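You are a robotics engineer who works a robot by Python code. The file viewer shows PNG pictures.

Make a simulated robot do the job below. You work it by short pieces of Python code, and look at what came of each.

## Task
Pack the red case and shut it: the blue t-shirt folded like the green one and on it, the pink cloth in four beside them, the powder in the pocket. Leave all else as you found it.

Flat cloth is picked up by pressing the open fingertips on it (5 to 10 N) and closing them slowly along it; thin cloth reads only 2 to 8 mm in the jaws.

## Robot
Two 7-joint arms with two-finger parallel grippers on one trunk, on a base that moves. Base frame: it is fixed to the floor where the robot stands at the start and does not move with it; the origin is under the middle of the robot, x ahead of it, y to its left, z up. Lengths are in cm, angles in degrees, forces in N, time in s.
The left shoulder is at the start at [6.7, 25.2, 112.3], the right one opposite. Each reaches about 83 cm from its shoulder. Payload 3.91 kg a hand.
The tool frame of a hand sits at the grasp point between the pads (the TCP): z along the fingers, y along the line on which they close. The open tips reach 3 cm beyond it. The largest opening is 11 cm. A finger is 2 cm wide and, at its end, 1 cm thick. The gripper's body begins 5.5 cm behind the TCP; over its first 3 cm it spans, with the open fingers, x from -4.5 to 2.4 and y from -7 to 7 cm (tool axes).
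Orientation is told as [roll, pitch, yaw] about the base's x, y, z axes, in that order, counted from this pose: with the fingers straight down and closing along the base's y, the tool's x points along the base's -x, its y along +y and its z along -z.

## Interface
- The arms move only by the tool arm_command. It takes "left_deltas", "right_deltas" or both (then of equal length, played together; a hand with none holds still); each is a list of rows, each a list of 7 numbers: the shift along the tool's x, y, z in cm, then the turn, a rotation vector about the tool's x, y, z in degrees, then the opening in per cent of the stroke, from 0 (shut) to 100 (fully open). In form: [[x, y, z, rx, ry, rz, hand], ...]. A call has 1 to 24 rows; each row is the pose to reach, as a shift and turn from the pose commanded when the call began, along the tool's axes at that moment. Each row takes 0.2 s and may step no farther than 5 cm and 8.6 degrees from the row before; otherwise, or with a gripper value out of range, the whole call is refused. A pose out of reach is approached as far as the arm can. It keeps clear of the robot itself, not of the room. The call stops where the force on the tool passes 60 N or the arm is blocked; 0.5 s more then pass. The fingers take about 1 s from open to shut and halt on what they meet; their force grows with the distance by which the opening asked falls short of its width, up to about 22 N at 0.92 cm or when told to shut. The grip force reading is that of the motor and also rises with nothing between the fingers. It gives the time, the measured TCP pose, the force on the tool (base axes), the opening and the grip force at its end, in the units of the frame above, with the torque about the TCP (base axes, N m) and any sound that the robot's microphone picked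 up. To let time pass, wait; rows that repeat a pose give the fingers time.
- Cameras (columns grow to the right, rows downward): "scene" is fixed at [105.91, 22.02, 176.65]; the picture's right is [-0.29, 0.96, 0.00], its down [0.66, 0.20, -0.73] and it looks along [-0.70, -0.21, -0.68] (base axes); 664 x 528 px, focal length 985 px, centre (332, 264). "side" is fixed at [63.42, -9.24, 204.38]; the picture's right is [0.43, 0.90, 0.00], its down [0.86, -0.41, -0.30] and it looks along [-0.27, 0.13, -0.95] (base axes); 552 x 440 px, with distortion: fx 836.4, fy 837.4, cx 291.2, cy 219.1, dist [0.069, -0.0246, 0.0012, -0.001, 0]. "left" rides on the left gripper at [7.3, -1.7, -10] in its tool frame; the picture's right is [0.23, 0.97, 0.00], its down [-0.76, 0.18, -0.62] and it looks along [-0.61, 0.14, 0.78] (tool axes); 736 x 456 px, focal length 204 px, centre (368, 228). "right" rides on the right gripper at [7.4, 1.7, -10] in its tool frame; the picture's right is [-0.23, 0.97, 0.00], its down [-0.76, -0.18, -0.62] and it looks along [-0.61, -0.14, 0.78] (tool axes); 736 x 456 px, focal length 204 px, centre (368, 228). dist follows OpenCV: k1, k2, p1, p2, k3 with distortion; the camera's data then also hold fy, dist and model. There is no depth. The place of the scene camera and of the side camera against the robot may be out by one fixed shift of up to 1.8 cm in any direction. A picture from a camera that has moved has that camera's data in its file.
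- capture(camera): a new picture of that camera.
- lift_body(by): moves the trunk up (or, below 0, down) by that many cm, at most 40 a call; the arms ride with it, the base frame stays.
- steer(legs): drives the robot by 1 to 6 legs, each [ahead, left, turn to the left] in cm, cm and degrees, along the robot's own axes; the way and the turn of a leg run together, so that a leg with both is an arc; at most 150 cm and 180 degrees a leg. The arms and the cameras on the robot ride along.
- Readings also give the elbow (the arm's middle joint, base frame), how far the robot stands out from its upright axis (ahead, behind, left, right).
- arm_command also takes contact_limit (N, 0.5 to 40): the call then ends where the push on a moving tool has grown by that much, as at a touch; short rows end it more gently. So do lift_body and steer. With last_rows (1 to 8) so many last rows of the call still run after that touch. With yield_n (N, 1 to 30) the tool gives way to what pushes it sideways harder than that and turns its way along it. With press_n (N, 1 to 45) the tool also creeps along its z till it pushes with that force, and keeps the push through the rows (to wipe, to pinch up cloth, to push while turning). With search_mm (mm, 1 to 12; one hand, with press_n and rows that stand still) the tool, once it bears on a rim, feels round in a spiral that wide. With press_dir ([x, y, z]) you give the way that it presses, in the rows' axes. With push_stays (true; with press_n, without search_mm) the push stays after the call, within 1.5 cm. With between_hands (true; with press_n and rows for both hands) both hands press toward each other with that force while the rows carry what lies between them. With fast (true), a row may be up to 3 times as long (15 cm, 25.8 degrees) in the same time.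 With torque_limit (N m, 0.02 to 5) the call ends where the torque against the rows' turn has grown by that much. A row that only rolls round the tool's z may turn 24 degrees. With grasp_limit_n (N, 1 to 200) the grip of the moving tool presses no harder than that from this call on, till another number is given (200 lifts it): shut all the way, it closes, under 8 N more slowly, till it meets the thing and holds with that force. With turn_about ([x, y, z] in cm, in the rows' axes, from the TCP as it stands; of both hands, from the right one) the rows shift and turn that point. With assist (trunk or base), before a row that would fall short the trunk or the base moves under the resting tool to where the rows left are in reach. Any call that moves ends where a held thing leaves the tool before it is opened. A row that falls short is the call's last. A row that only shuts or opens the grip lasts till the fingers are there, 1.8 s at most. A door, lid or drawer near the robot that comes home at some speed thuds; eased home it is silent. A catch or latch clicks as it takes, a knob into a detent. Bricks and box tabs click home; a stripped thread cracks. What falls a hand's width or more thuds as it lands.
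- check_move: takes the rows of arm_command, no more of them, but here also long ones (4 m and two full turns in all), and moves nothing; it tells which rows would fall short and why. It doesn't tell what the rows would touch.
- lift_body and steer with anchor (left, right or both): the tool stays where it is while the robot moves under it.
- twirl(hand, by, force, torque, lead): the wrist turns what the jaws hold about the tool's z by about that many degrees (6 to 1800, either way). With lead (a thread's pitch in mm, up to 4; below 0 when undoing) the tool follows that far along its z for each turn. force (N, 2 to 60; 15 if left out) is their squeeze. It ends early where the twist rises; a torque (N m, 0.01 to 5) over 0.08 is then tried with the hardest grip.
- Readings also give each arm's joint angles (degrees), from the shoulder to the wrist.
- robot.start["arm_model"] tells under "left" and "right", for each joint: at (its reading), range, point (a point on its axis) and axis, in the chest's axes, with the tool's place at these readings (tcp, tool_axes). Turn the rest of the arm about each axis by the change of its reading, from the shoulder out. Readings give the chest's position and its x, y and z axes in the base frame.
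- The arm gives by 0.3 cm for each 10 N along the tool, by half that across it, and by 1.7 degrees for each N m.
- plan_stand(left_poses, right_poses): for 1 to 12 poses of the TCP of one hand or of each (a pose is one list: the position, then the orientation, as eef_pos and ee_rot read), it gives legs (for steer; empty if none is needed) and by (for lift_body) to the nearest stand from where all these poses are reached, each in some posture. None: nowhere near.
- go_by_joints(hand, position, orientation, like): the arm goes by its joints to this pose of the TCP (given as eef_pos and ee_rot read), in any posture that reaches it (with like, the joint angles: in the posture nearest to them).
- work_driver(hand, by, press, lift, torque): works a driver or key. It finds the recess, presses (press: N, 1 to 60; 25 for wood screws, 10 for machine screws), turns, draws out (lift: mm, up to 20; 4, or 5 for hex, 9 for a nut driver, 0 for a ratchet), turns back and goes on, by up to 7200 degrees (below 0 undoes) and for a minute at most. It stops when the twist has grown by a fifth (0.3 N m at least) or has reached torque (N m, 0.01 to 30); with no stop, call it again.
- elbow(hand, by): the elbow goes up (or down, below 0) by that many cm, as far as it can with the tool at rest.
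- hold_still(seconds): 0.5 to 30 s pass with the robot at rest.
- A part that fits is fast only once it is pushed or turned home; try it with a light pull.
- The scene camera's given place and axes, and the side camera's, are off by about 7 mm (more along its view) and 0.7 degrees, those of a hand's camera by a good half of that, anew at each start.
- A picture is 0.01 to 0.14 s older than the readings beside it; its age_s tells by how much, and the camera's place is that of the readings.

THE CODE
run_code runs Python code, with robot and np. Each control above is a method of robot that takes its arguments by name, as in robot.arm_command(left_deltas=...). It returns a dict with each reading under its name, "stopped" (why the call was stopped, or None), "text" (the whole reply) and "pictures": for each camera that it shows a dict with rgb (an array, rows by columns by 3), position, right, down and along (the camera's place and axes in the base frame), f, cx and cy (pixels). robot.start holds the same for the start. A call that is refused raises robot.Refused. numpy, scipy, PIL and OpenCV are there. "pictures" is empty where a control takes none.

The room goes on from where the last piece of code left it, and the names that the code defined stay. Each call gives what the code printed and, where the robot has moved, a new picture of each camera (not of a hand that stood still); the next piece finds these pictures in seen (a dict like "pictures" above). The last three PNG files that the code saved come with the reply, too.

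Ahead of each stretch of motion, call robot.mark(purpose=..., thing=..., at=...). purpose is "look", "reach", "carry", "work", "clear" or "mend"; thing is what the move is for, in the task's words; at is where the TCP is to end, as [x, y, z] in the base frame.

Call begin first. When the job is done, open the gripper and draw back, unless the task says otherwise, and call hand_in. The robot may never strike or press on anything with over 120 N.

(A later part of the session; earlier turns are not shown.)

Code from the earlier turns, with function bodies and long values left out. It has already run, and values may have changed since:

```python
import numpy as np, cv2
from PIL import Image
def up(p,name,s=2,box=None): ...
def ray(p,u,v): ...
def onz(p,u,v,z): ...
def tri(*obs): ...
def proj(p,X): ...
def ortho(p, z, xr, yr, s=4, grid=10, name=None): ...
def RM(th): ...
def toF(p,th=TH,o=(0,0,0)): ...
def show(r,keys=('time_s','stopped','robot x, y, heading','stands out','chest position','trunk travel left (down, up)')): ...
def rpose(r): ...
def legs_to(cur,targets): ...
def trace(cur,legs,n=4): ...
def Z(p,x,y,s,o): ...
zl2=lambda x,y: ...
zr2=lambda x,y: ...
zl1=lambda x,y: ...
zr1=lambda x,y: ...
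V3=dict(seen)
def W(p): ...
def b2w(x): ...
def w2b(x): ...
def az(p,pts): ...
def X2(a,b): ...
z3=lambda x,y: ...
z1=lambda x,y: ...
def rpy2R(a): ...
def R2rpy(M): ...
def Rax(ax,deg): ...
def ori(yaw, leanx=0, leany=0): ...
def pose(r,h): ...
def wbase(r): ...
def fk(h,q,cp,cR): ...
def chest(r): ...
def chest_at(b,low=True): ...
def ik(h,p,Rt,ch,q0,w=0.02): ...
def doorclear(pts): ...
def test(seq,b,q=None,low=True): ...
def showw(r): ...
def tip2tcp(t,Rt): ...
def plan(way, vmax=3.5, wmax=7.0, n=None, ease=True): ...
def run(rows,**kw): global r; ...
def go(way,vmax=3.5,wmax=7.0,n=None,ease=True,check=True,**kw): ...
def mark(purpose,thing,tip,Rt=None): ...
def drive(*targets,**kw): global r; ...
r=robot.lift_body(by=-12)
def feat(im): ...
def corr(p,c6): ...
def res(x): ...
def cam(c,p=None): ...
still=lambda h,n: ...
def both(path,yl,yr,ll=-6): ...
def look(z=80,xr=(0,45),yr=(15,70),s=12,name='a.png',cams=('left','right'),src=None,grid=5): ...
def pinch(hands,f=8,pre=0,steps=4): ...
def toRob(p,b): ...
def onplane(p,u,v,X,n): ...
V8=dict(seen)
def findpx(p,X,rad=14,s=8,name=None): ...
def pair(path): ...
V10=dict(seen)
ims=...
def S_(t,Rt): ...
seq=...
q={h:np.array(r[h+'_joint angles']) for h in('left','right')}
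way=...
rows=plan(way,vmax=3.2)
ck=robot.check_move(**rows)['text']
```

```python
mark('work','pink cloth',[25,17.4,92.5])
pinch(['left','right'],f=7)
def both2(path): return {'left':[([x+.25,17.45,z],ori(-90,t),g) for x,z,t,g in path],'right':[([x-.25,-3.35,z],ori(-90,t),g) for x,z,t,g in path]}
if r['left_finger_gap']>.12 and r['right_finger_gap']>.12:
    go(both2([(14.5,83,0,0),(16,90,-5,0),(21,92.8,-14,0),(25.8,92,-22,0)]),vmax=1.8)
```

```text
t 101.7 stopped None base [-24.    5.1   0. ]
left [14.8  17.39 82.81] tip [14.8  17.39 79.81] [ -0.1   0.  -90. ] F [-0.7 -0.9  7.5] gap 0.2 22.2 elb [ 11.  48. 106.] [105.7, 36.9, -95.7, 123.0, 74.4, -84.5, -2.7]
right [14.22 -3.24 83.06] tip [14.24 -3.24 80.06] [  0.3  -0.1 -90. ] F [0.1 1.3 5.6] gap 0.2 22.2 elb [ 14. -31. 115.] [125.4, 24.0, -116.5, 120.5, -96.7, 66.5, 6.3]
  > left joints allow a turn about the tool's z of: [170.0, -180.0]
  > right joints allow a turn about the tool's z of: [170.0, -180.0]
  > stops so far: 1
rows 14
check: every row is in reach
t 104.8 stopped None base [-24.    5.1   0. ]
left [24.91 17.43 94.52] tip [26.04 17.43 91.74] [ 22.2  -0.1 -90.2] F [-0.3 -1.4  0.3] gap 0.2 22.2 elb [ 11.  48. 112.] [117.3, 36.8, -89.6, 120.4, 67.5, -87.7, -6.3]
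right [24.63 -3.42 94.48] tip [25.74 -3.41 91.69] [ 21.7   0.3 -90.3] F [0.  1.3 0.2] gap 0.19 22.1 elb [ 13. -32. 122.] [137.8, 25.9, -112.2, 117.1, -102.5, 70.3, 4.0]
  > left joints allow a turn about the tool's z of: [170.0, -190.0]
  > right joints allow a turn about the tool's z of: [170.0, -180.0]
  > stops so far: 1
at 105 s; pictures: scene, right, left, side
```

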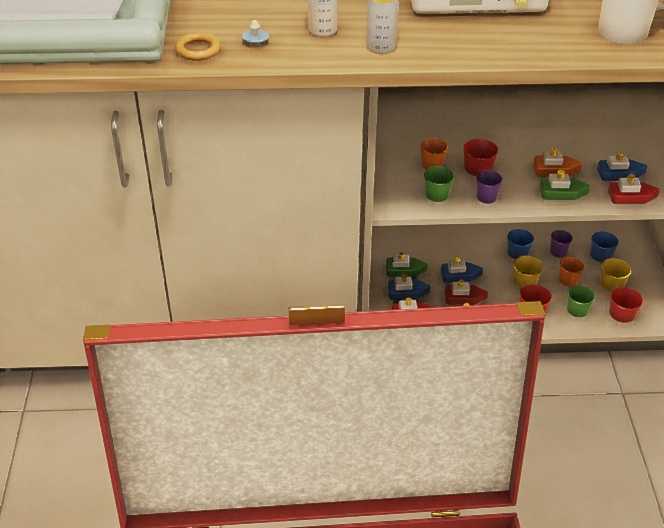

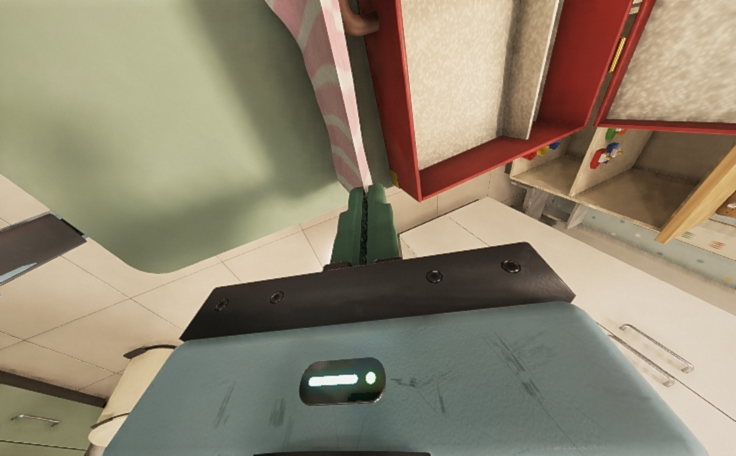

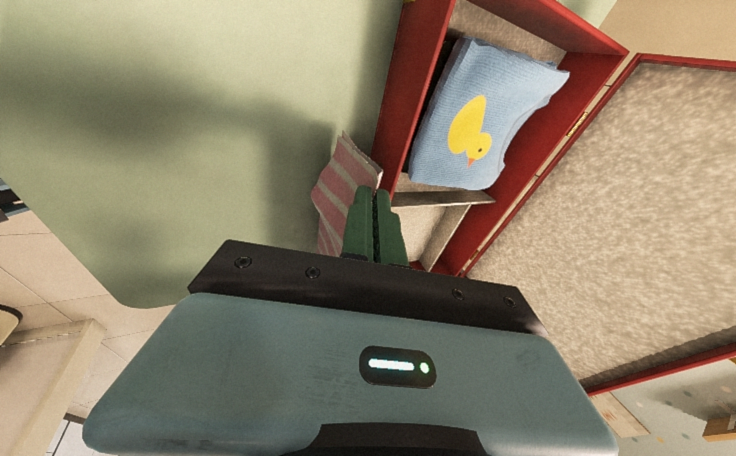

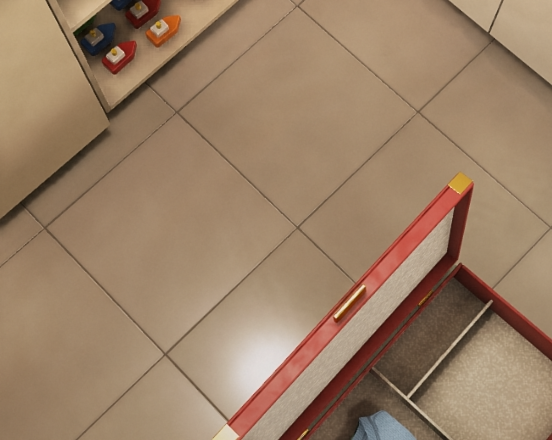

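```python
def both2(path): return {'left':[([x+.15,17.35,z],ori(-90,t),g) for x,z,t,g in path],'right':[([x-.15,-3.3,z],ori(-90,t),g) for x,z,t,g in path]}
mark('work','pink cloth',[12.5,17.4,81])
way=both2([(24,89.9,-24,0),(19.5,87,-26,0),(15.3,83.6,-27,0),(12.6,81.0,-27,0)])
rows=plan(way,vmax=1.5);print(len(rows['left_deltas']));ck=robot.check_move(**rows)['text'];print(ck)
if 'every row is in reach' in ck:
    run(rows);look(80.2,(-3,35),(-13,25),16)
```

```text
14
every row is in reach
t 108.1 stopped None base [-24.    5.1   0. ]
left [11.39 17.35 83.71] tip [12.74 17.35 81.03] [ 26.7   0.  -89.9] F [-0.2 -1.7  0.1] gap 0.2 21.9 elb [ 10.  47. 104.] [102.7, 35.4, -104.5, 142.3, 38.7, -95.0, 19.3]
right [10.97 -3.42 83.69] tip [12.33 -3.41 81.02] [ 27.    0.  -89.6] F [-0.   1.8  0.3] gap 0.2 20.8 elb [ 15. -28. 114.] [123.6, 17.8, -122.4, 138.6, -132.9, 82.1, 39.4]
  > left joints allow a turn about the tool's z of: [230.0, -190.0]
  > right joints allow a turn about the tool's z of: [170.0, -130.0]
  > stops so far: 1
at 108 s; pictures: scene, right, left, side, a.png
```

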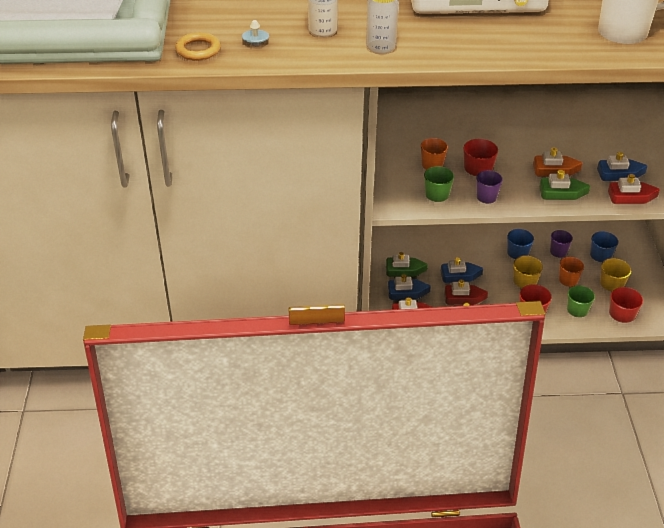

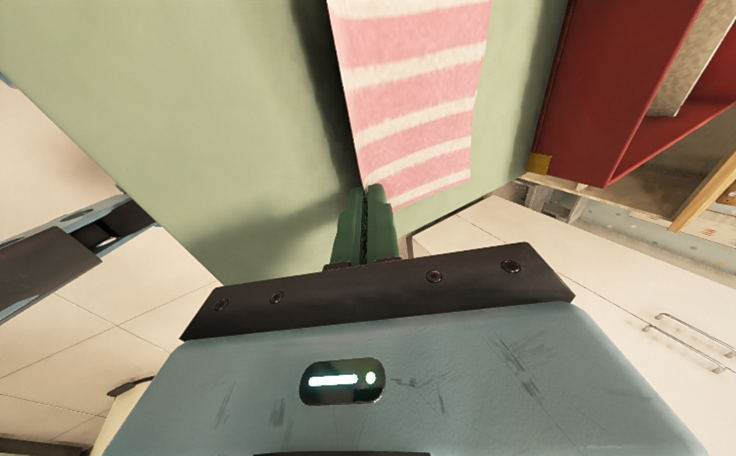

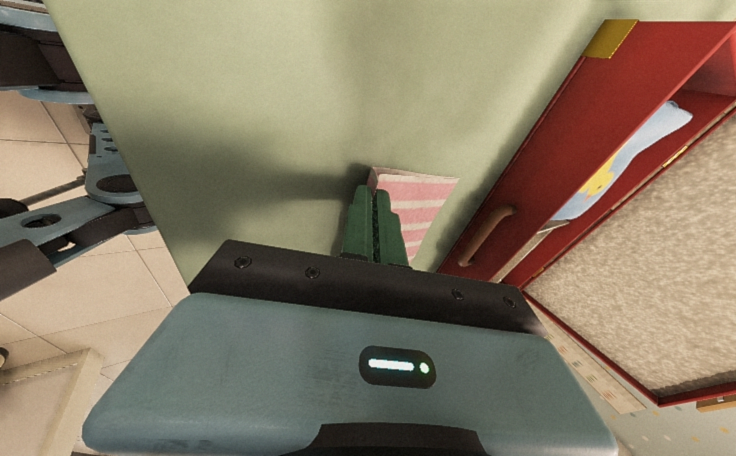

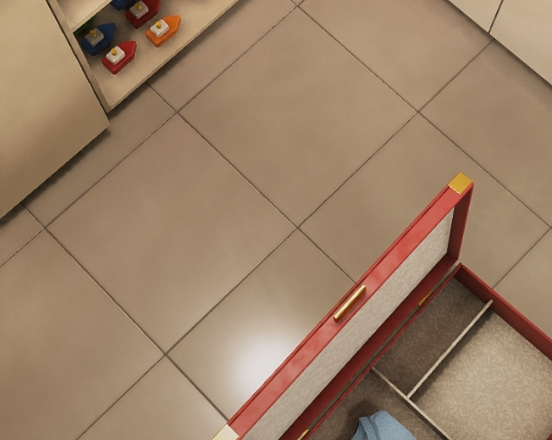

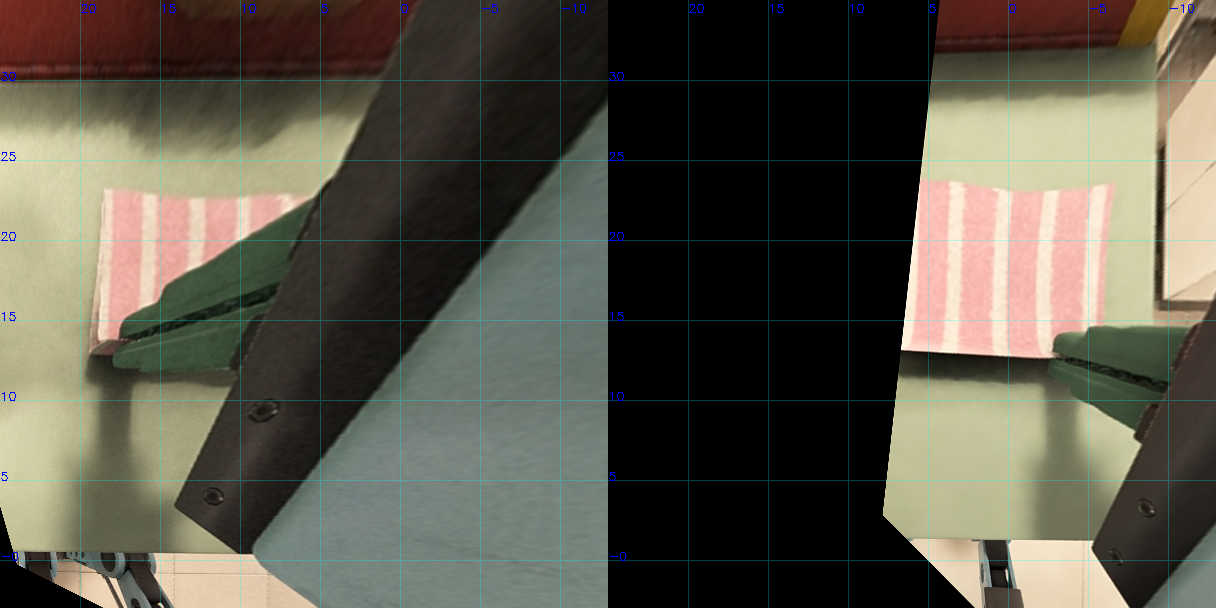

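```python
mark('clear','pink cloth',[11.5,17.4,84])
run({'left_deltas':[[0,0,0,0,0,0,1.8/11*100]],'right_deltas':[[0,0,0,0,0,0,1.8/11*100]]})
mark('reach','pink cloth',[12,8,89])
way={'left':[([11.6,17.35,83.8],ori(-90,-17),2.2),([11.8,15,88],ori(-60,-9),3.2),([12.0,9,89],ori(0,-11),4.2)],
     'right':[([11.0,-3.4,83.8],ori(-90,-20),2.2),([16,-3,89],ori(-60,-3),3.2),([23.5,4.5,89.5],ori(0,14),4.2)]}
rows=plan(way,vmax=3);print(len(rows['left_deltas']));ck=robot.check_move(**rows)['text'];print(ck)
if 'every row is in reach' in ck: run(rows);look(80.1,(3,30),(-10,25),18)
```

```text
t 108.7 stopped None base [-24.    5.1   0. ]
left [11.38 17.38 83.72] tip [12.73 17.38 81.04] [ 26.7   0.  -89.9] F [0.3 0.1 0.2] gap 1.8 0.1 elb [ 10.  47. 104.] [102.7, 35.6, -104.6, 142.3, 38.7, -94.9, 19.2]
right [10.97 -3.44 83.68] tip [12.33 -3.43 81.01] [ 27.    0.  -89.6] F [-0.1 -0.2  0.2] gap 1.8 0.0 elb [ 15. -28. 114.] [123.7, 17.9, -122.4, 138.6, -132.9, 82.1, 39.4]
  > left joints allow a turn about the tool's z of: [230.0, -190.0]
  > right joints allow a turn about the tool's z of: [170.0, -130.0]
  > stops so far: 1
18
every row is in reach
t 112.8 stopped None base [-24.    5.1   0. ]
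left [11.45  8.94 91.89] tip [12.04  8.96 88.95] [  0.3 -11.2   0.2] F [-0.3  0.3  0.1] gap 4.2 0.0 elb [ 15.  39. 108.] [110.6, 20.2, -87.0, 129.5, 74.3, -98.6, 108.0]
right [24.28  4.55 92.42] tip [23.55  4.55 89.51] [-0.  14.1 -0.2] F [ 0.  -0.2  0. ] gap 4.1 0.1 elb [ 16. -23. 115.] [124.3, 10.0, -101.3, 81.8, -69.0, 85.7, -110.9]
  > left joints allow a turn about the tool's z of: [280.0, -70.0]
  > right joints allow a turn about the tool's z of: [310.0, -60.0]
  > stops so far: 1
at 113 s; pictures: scene, right, left, side, a.png
```

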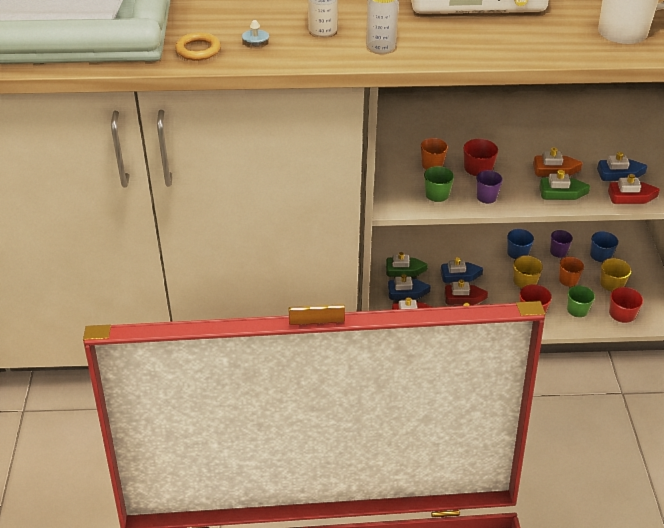

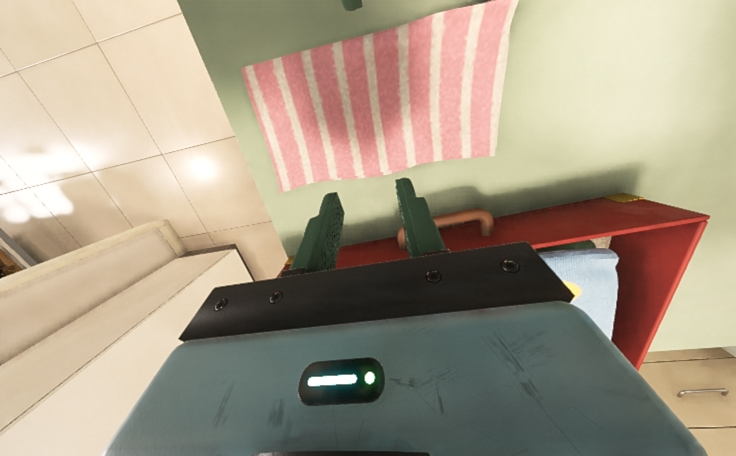

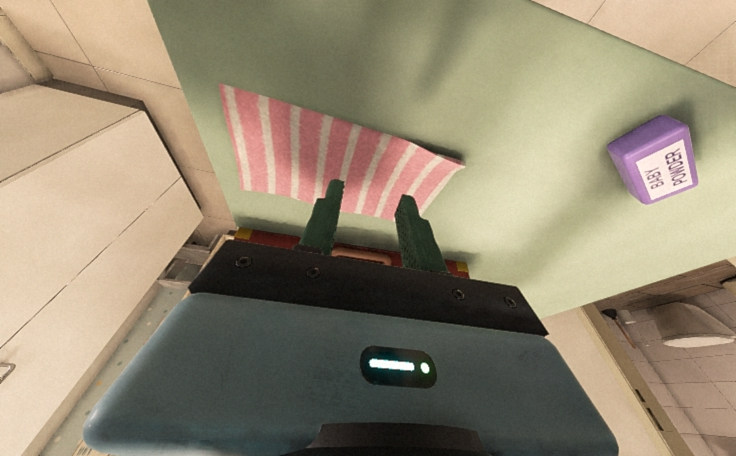

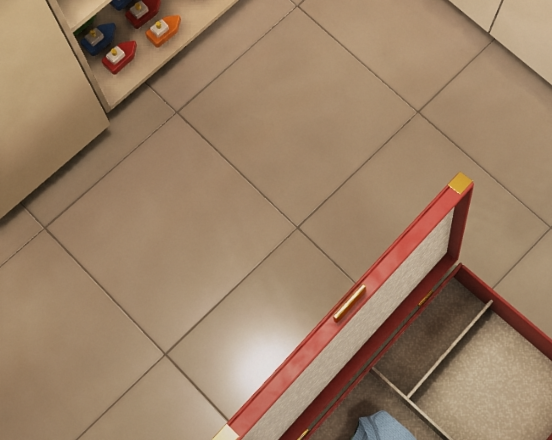

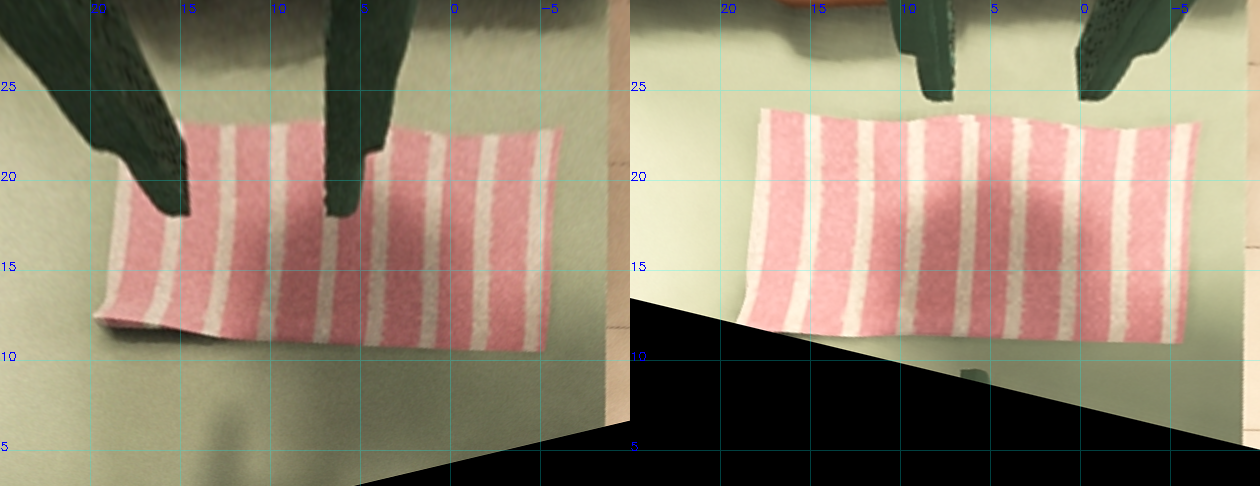

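```python
V11=dict(seen)
mark('reach','pink cloth',[12.8,6.8,80])
Y=Rax([0,0,1],-4)
for ll,lr in[(-10,13),(-11,15),(-13,17)]:
    way={'left':[([12.5,7.2,84],Y@ori(0,ll),4.2),([12.7,6.8,80.6],Y@ori(0,ll),4.2)],'right':[([22,5.7,84],Y@ori(0,lr),4.2),([21.6,5.95,80.8],Y@ori(0,lr),4.2)]}
    rows=plan(way,vmax=2.8);ck=robot.check_move(**rows)['text'];print(ll,lr,ck)
    if 'every row is in reach' in ck: break
if 'every row is in reach' in ck:
    run(rows)
    mark('work','pink cloth',[12.8,6.8,80])
    run({'left_deltas':still('left',5),'right_deltas':still('right',5)},press_n=8)
    if min(r['left_force'][2],r['right_force'][2])>5: pinch(['left','right'])
```

```text
-10 13 every row is in reach
t 114.4 stopped None base [-24.    5.1   0. ]
left [12.15  6.8  83.5 ] tip [12.68  6.76 80.55] [ -0.1 -10.2  -4.2] F [-0.   0.2  0.2] gap 4.2 0.0 elb [ 14.  37. 104.] [102.5, 17.8, -95.6, 122.3, 62.1, -91.2, 101.1]
right [22.32  5.86 83.68] tip [21.65  5.9  80.76] [-0.2 12.9 -4. ] F [-0.  -0.3  0.2] gap 4.1 0.0 elb [ 16. -22. 111.] [117.0, 7.9, -106.8, 83.2, -75.8, 76.1, -104.4]
  > left joints allow a turn about the tool's z of: [290.0, -90.0]
  > right joints allow a turn about the tool's z of: [300.0, -70.0]
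  > stops so far: 1
t 116.1 stopped None base [-24.    5.1   0. ]
left [12.26  6.76 82.97] tip [12.79  6.72 80.02] [ -0.1 -10.3  -4.3] F [ 0.3 -0.   8. ] gap 4.13 0.0 elb [ 14.  37. 103.] [101.9, 17.8, -96.0, 121.7, 61.2, -90.7, 100.6]
right [22.1   5.92 83.22] tip [21.45  5.96 80.29] [-0.2 12.7 -4. ] F [ 1.5 -1.6  9.3] gap 4.1 0.0 elb [ 16. -22. 111.] [116.6, 7.8, -107.1, 83.4, -76.4, 75.6, -103.9]
  > left joints allow a turn about the tool's z of: [290.0, -90.0]
  > right joints allow a turn about the tool's z of: [290.0, -70.0]
  > stops so far: 1
t 122.8 stopped None base [-24.    5.1   0. ]
left [12.31  6.79 82.97] tip [12.85  6.75 80.02] [ -0.1 -10.4  -4. ] F [ 0.6 -0.8  9.4] gap 0.65 3.5 elb [ 14.  37. 103.] [101.6, 17.8, -95.8, 121.7, 61.0, -90.9, 100.7]
right [22.04  5.92 83.27] tip [21.38  5.98 80.34] [ 0.1 12.7 -4. ] F [-1.1  0.3  6.4] gap 0.66 4.1 elb [ 16. -22. 111.] [116.5, 8.1, -106.9, 83.7, -76.5, 75.4, -103.8]
  > left joints allow a turn about the tool's z of: [290.0, -90.0]
  > right joints allow a turn about the tool's z of: [290.0, -70.0]
  > stops so far: 1
at 123 s; pictures: scene, right, left, side
```

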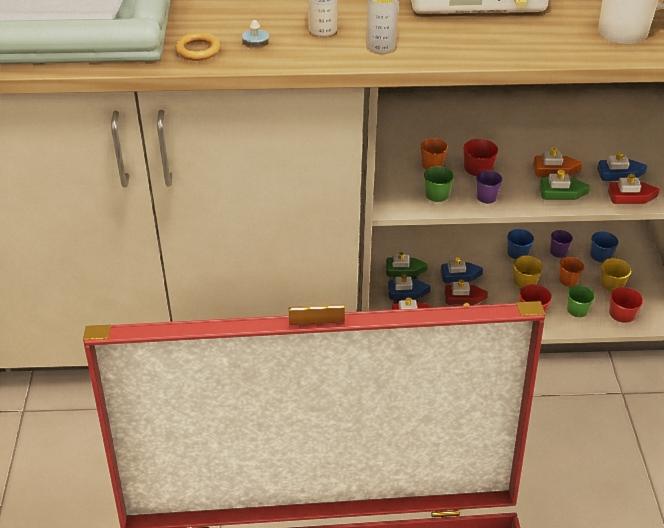

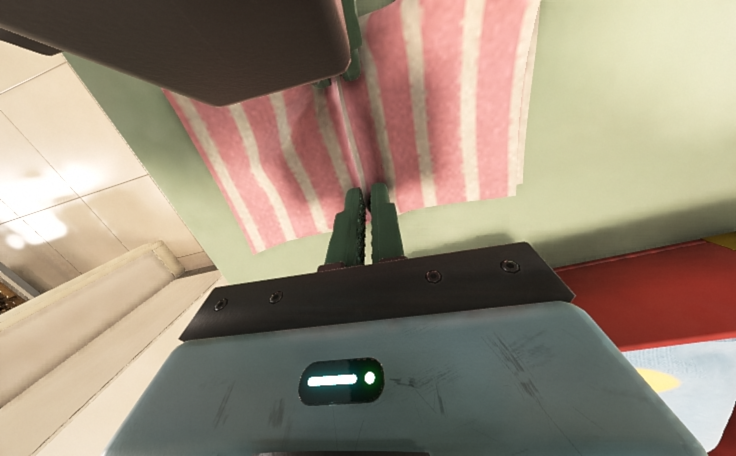

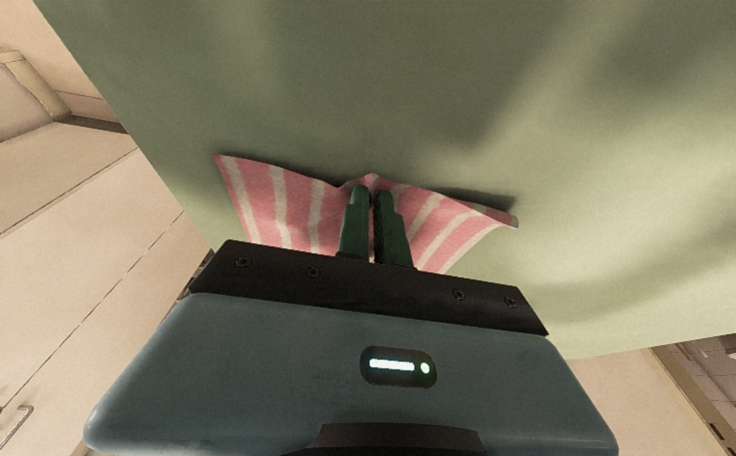

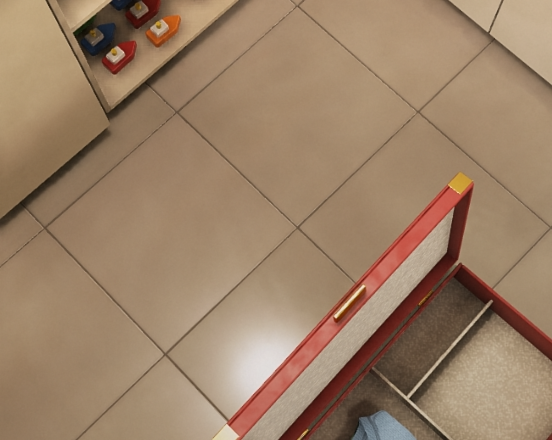

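```python
row=[[0,0,-0.15,0,0,0,0],[0,0,-0.15,0,0,0,0]]
run({'left_deltas':row,'right_deltas':row});print(r['text'][-400:])
```

```text
t 123.4 stopped None base [-24.    5.1   0. ]
left [12.3   6.8  82.97] tip [12.84  6.76 80.02] [ -0.1 -10.3  -4. ] F [ 0.5 -0.9  4.1] gap 0.61 2.9 elb [ 14.  37. 103.] [101.6, 17.9, -95.7, 121.7, 61.1, -91.0, 100.7]
right [22.06  5.92 83.28] tip [21.4   5.97 80.35] [ 0.1 12.8 -4. ] F [-1.2  0.1  5.2] gap 0.63 4.0 elb [ 16. -22. 111.] [116.5, 8.1, -106.8, 83.6, -76.4, 75.6, -103.9]
  > left joints allow a turn about the tool's z of: [290.0, -90.0]
  > right joints allow a turn about the tool's z of: [290.0, -70.0]
  > stops so far: 1
 joints allow a turn about the tool's z of: [290.0, -90.0]
right joints allow a turn about the tool's z of: [290.0, -70.0]
trunk travel left (down, up): [-38.8, 12.7]
robot x, y, heading: [127.23, 39.14, -160.7]
stands out: [55.0, 30.0, 39.0, 34.0]
chest position: [122.45, 37.63, 113.37]
chest axes: [[-0.8349, -0.2918, -0.4667], [0.3299, -0.944, 0.0001], [-0.4406, -0.1539, 0.8844]]
stops so far: 1
at 123 s; pictures: scene, side
```

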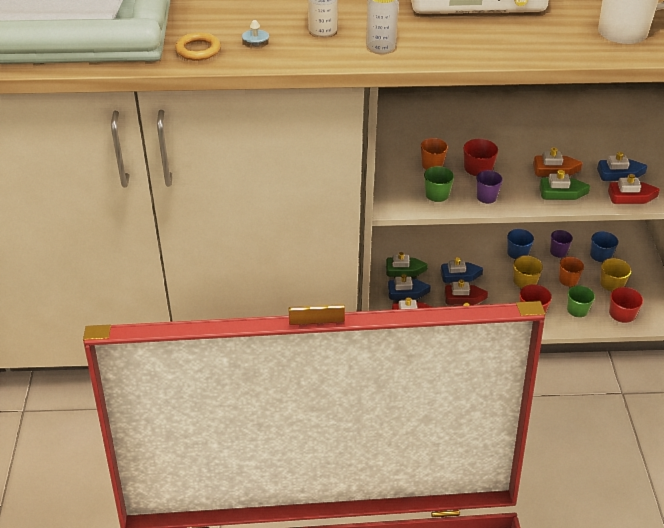

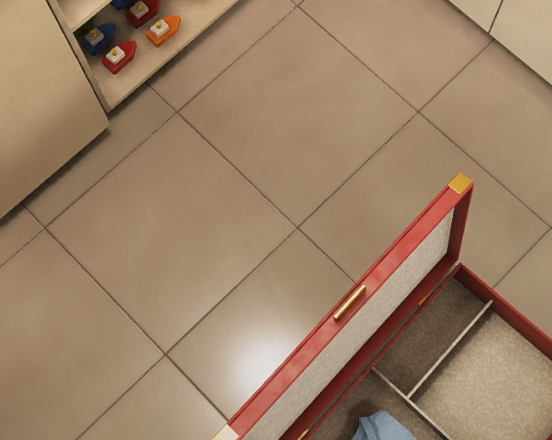

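```python
pl,Rl0=pose(r,'left');pr,Rr0=pose(r,'right');tl=pl+3*Rl0[:,2];tr=pr+3*Rr0[:,2];tl[2]=80.05;tr[2]=80.3
mark('carry','pink cloth',[12.8,6.8,86])
go({'left':[(tl+[0,0,1],Rl0,0),(tl+[0,0,6],Rl0,0)],'right':[(tr+[0,0,1],Rr0,0),(tr+[0,0,6],Rr0,0)]},vmax=1.0)
```

```text
rows 9
check: every row is in reach
t 125.6 stopped None base [-24.    5.1   0. ]
left [12.32  6.82 88.79] tip [12.83  6.78 85.83] [-0.1 -9.8 -4. ] F [ 0.1  0.3 -0.4] gap 0.19 21.8 elb [ 15.  37. 106.] [106.1, 17.7, -89.0, 124.2, 69.6, -96.0, 101.2]
right [22.13  5.85 89.06] tip [21.46  5.9  86.14] [ 0.  12.9 -4.1] F [-0.4 -0.4  0. ] gap 0.26 22.5 elb [ 16. -23. 114.] [121.3, 9.5, -102.9, 86.2, -72.8, 80.4, -102.5]
  > left joints allow a turn about the tool's z of: [280.0, -80.0]
  > right joints allow a turn about the tool's z of: [300.0, -70.0]
  > stops so far: 1
at 126 s; pictures: scene, right, left, side
```

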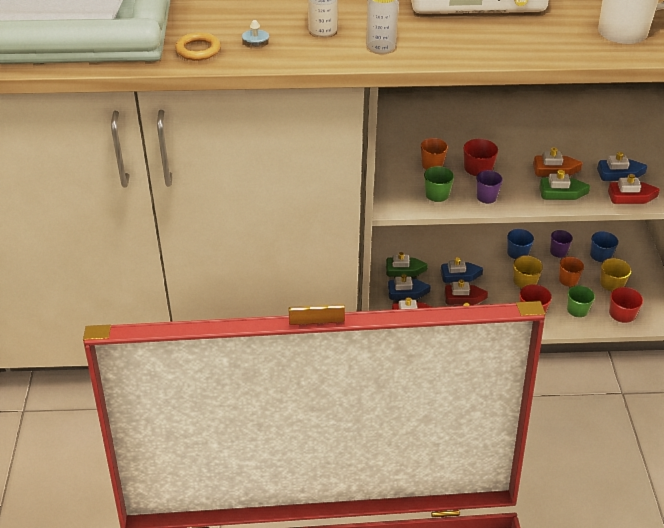

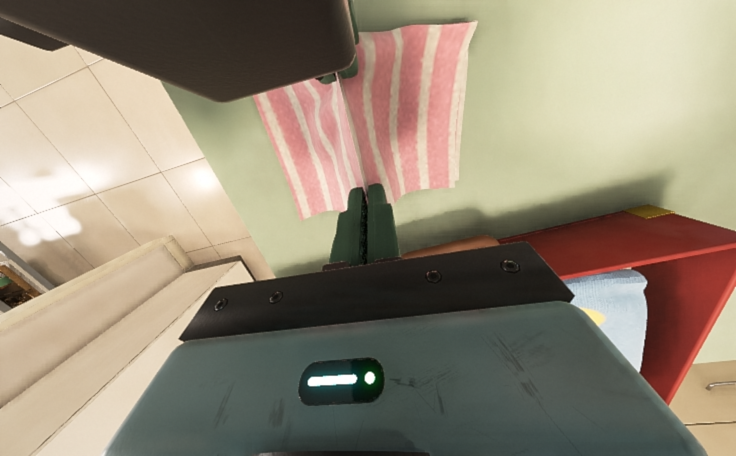

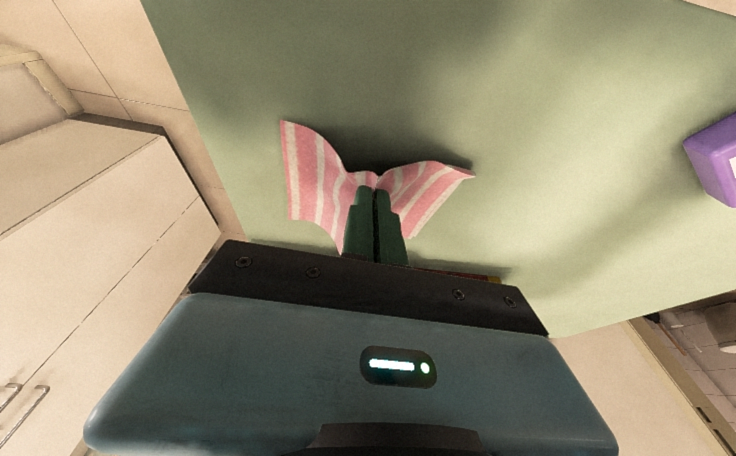

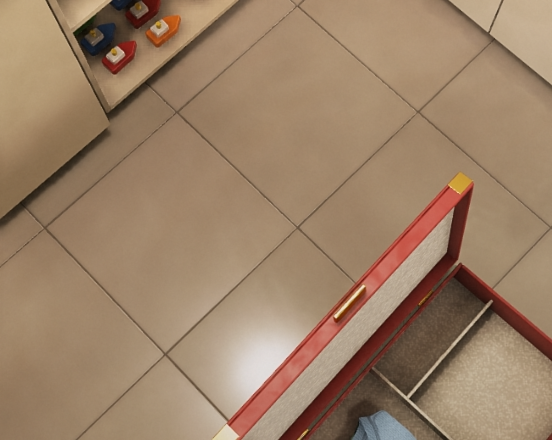

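```python
mid=(tl+tr)/2;dl=tl-mid;dr=tr-mid;dl[2]=-.1;dr[2]=.1
mark('carry','pink cloth',[44,5.6,98.5])
way=pair([([mid[0],mid[1],93],0,0,0),([19,5.8,98],-12,0,0),([26,4.5,100],-36,-4,0),([35,2.8,100],-62,-11,0),([44,1.3,98.5],-85,-20,0)])
rows=plan(way,vmax=2.4,wmax=5.5);print(len(rows['left_deltas']));ck=robot.check_move(**rows)['text'];print(ck)
if 'every row is in reach' in ck:
    run(rows);look(88,(28,60),(-14,18),16,cams=('left','right','side'))
```

```text
22
every row is in reach
t 130.5 stopped None base [-24.    5.1   0. ]
left [ 42.99   6.05 101.24] tip [44.    5.51 98.47] [ 20.3 -10.  -92.8] F [-0.   0.2  0.1] gap 0.19 22.2 elb [ 16.  32. 114.] [118.9, 8.4, -79.2, 62.3, 76.1, -79.8, -37.4]
right [ 42.97  -3.48 101.28] tip [43.96 -2.83 98.52] [ 20.5  11.3 -84.5] F [ 0.1 -0.3  0.2] gap 0.26 22.0 elb [ 14. -29. 120.] [133.5, 19.5, -105.8, 70.7, -79.3, 62.9, -43.1]
  > left joints allow a turn about the tool's z of: [130.0, -210.0]
  > right joints allow a turn about the tool's z of: [220.0, -130.0]
  > stops so far: 1
at 131 s; pictures: scene, right, left, side, a.png
```

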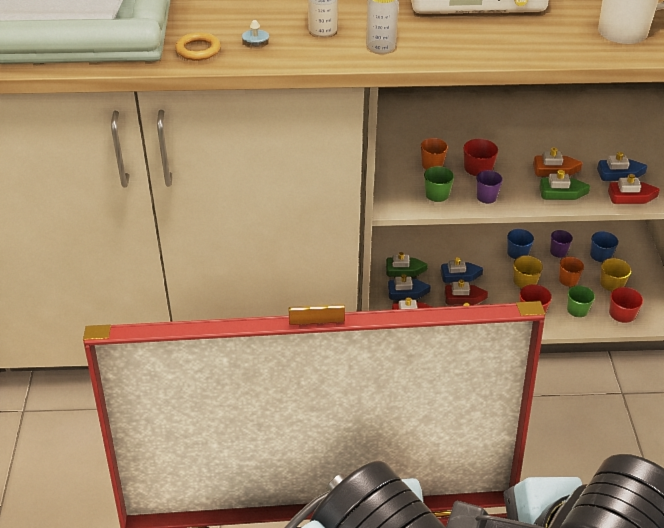

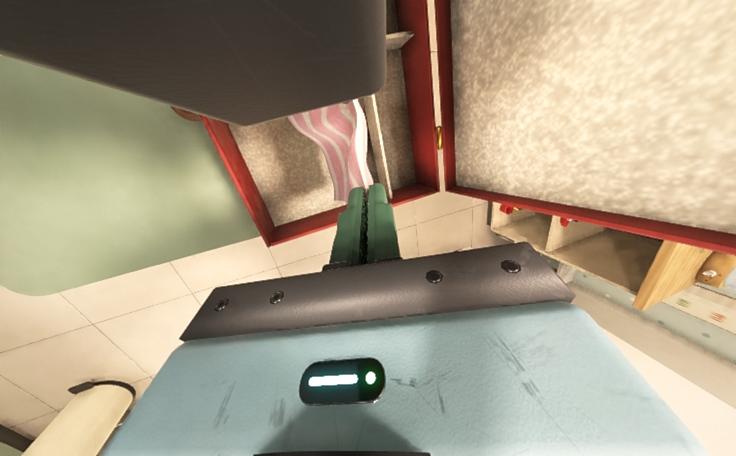

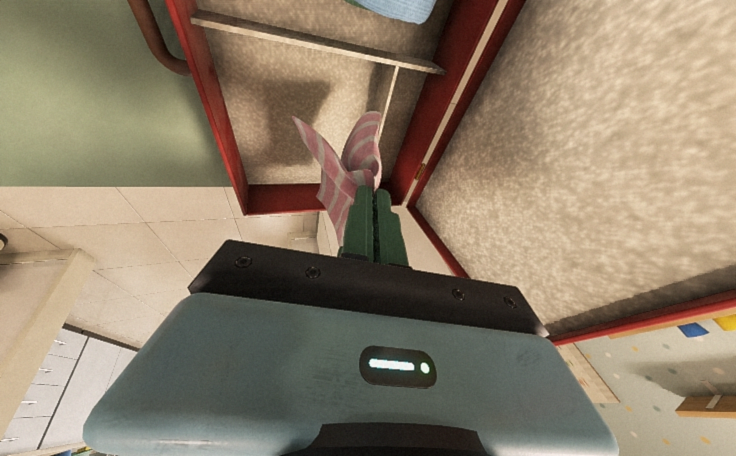

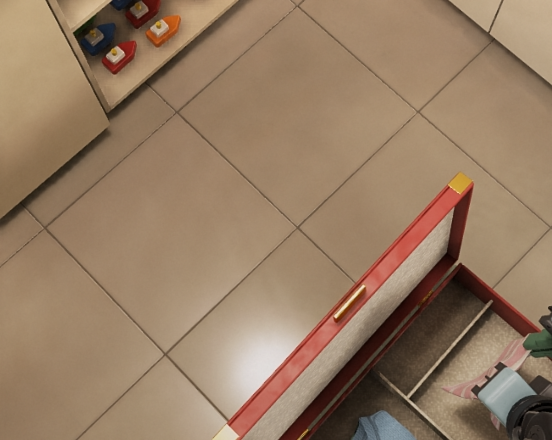

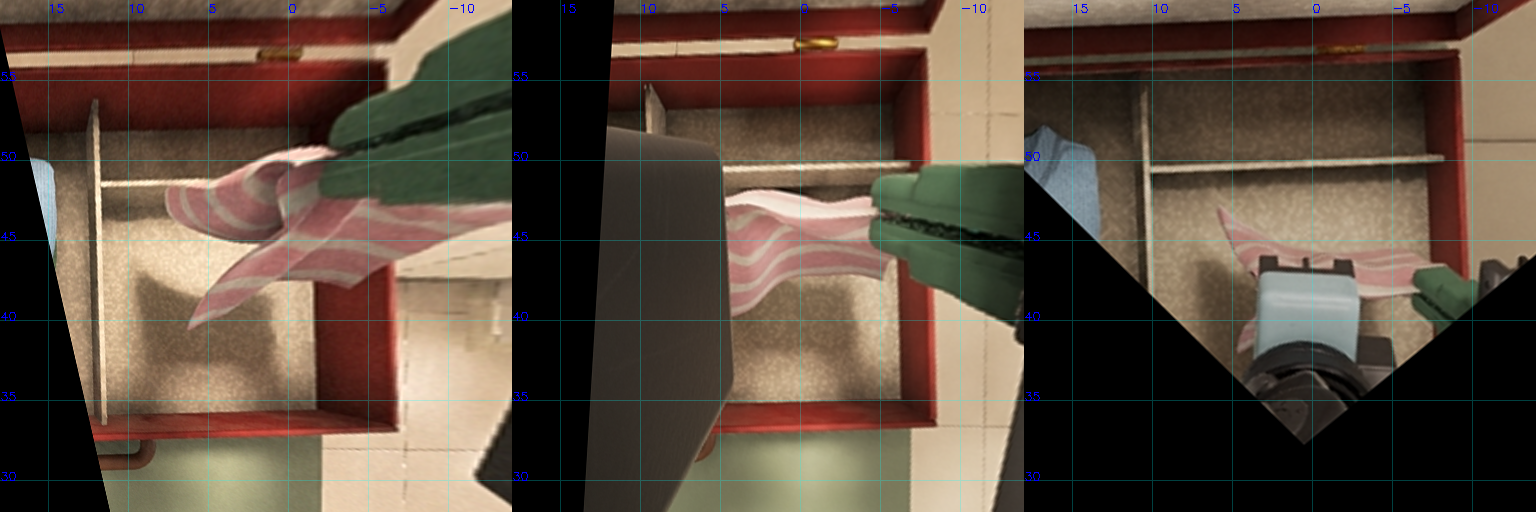

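```python
mark('carry','pink cloth',[42,5.6,86])
way=pair([([47,1.5,94.2],-85,-33,0),([49.2,1.6,90.7],-85,-38,0),([46,1.6,88.8],-85,-36,0),([42,1.6,86.2],-85,-28,0)])
rows=plan(way,vmax=1.3,wmax=4);print(len(rows['left_deltas']));ck=robot.check_move(**rows)['text'];print(ck)
if 'every row is in reach' in ck:
    run(rows);look(81,(28,60),(-14,18),16,cams=('left','right','side'))
```

```text
16
every row is in reach
t 134.5 stopped None base [-24.    5.1   0. ]
left [40.72  6.48 88.73] tip [42.12  5.95 86.13] [ 28.4  -9.4 -94. ] F [-0.1 -0.1  0.4] gap 0.19 21.7 elb [ 15.  36. 107.] [108.7, 15.0, -88.3, 78.1, 59.8, -66.1, -23.4]
right [40.55 -3.39 88.93] tip [41.92 -2.71 86.35] [ 28.7  11.1 -83.1] F [ 0.3 -0.2  0.2] gap 0.26 21.8 elb [ 14. -31. 116.] [127.0, 22.9, -115.8, 85.4, -102.1, 44.5, -22.5]
  > left joints allow a turn about the tool's z of: [150.0, -240.0]
  > right joints allow a turn about the tool's z of: [200.0, -150.0]
  > stops so far: 1
at 135 s; pictures: scene, right, left, side, a.png
```

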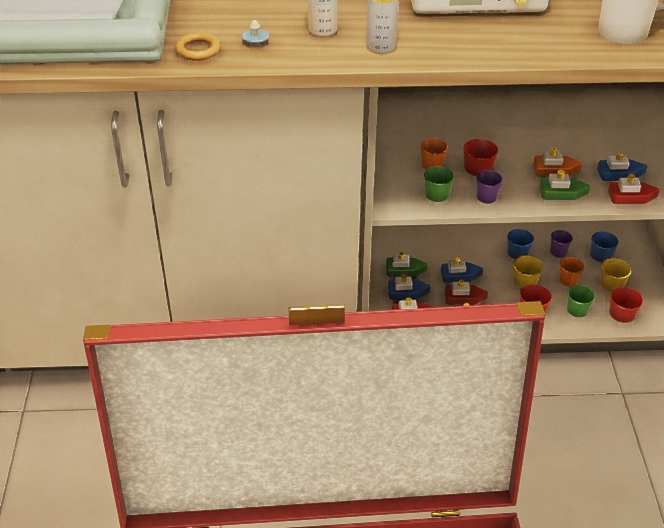

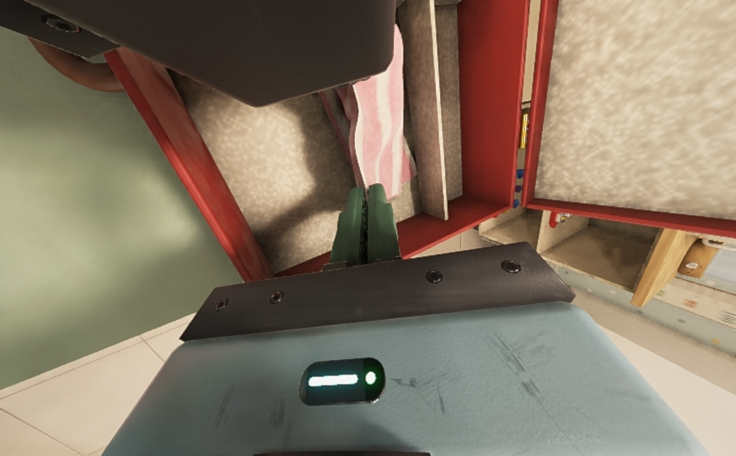

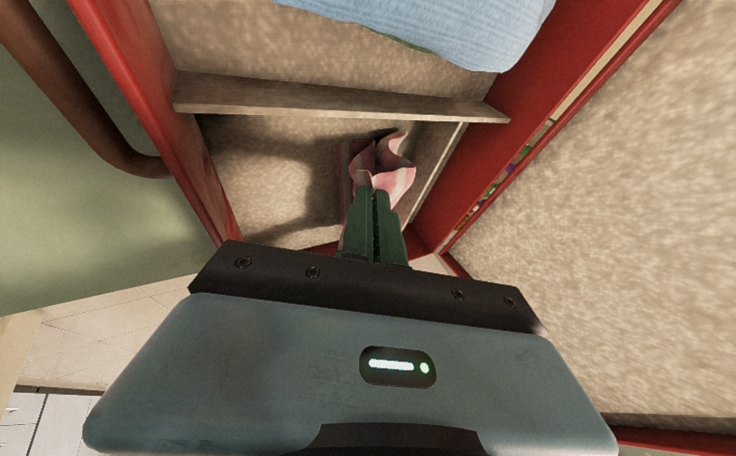

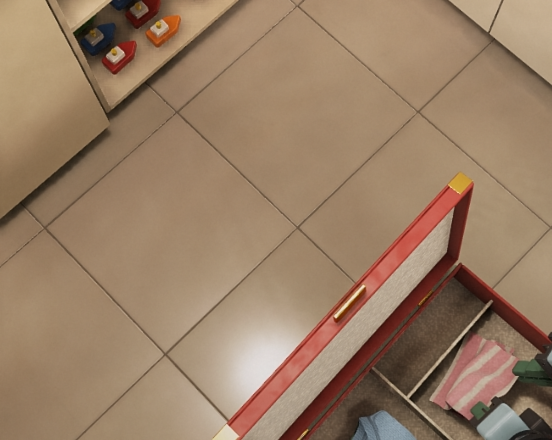

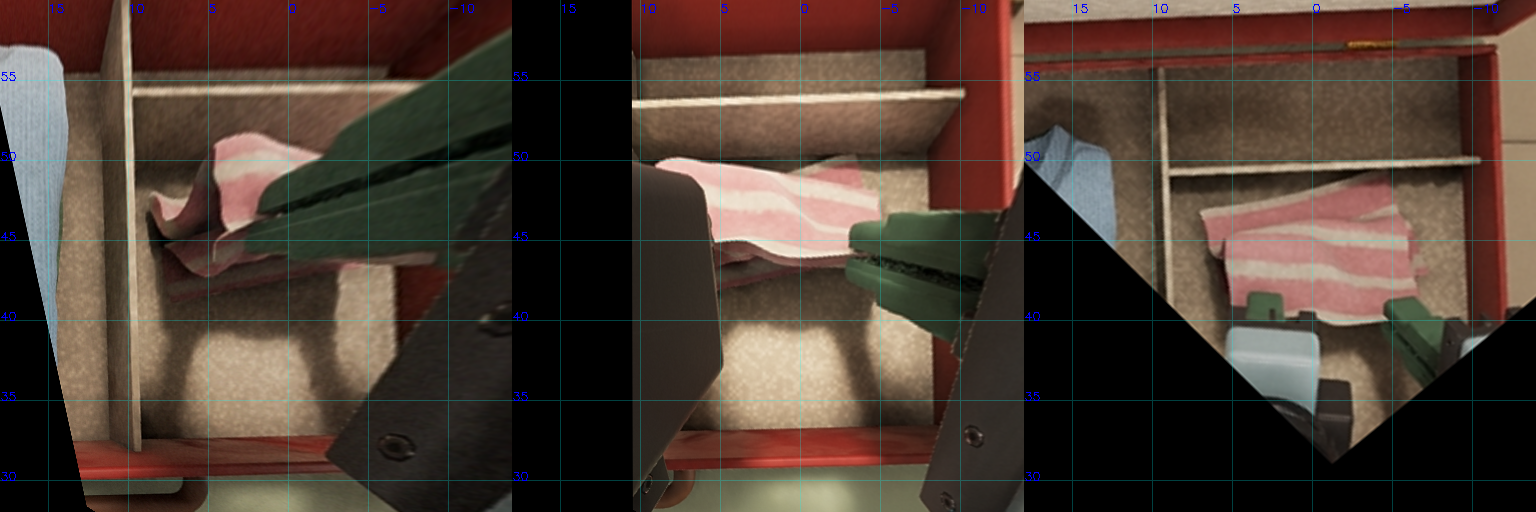

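```python
V12=dict(seen)
up(V12['left'],'a.png',9,(310,110,440,270));up(V12['right'],'b.png',6,(290,10,450,230));up(V12['side'],'c.png',8,(410,310,552,440))
```

```text
at 135 s; pictures: a.png, b.png, c.png
```

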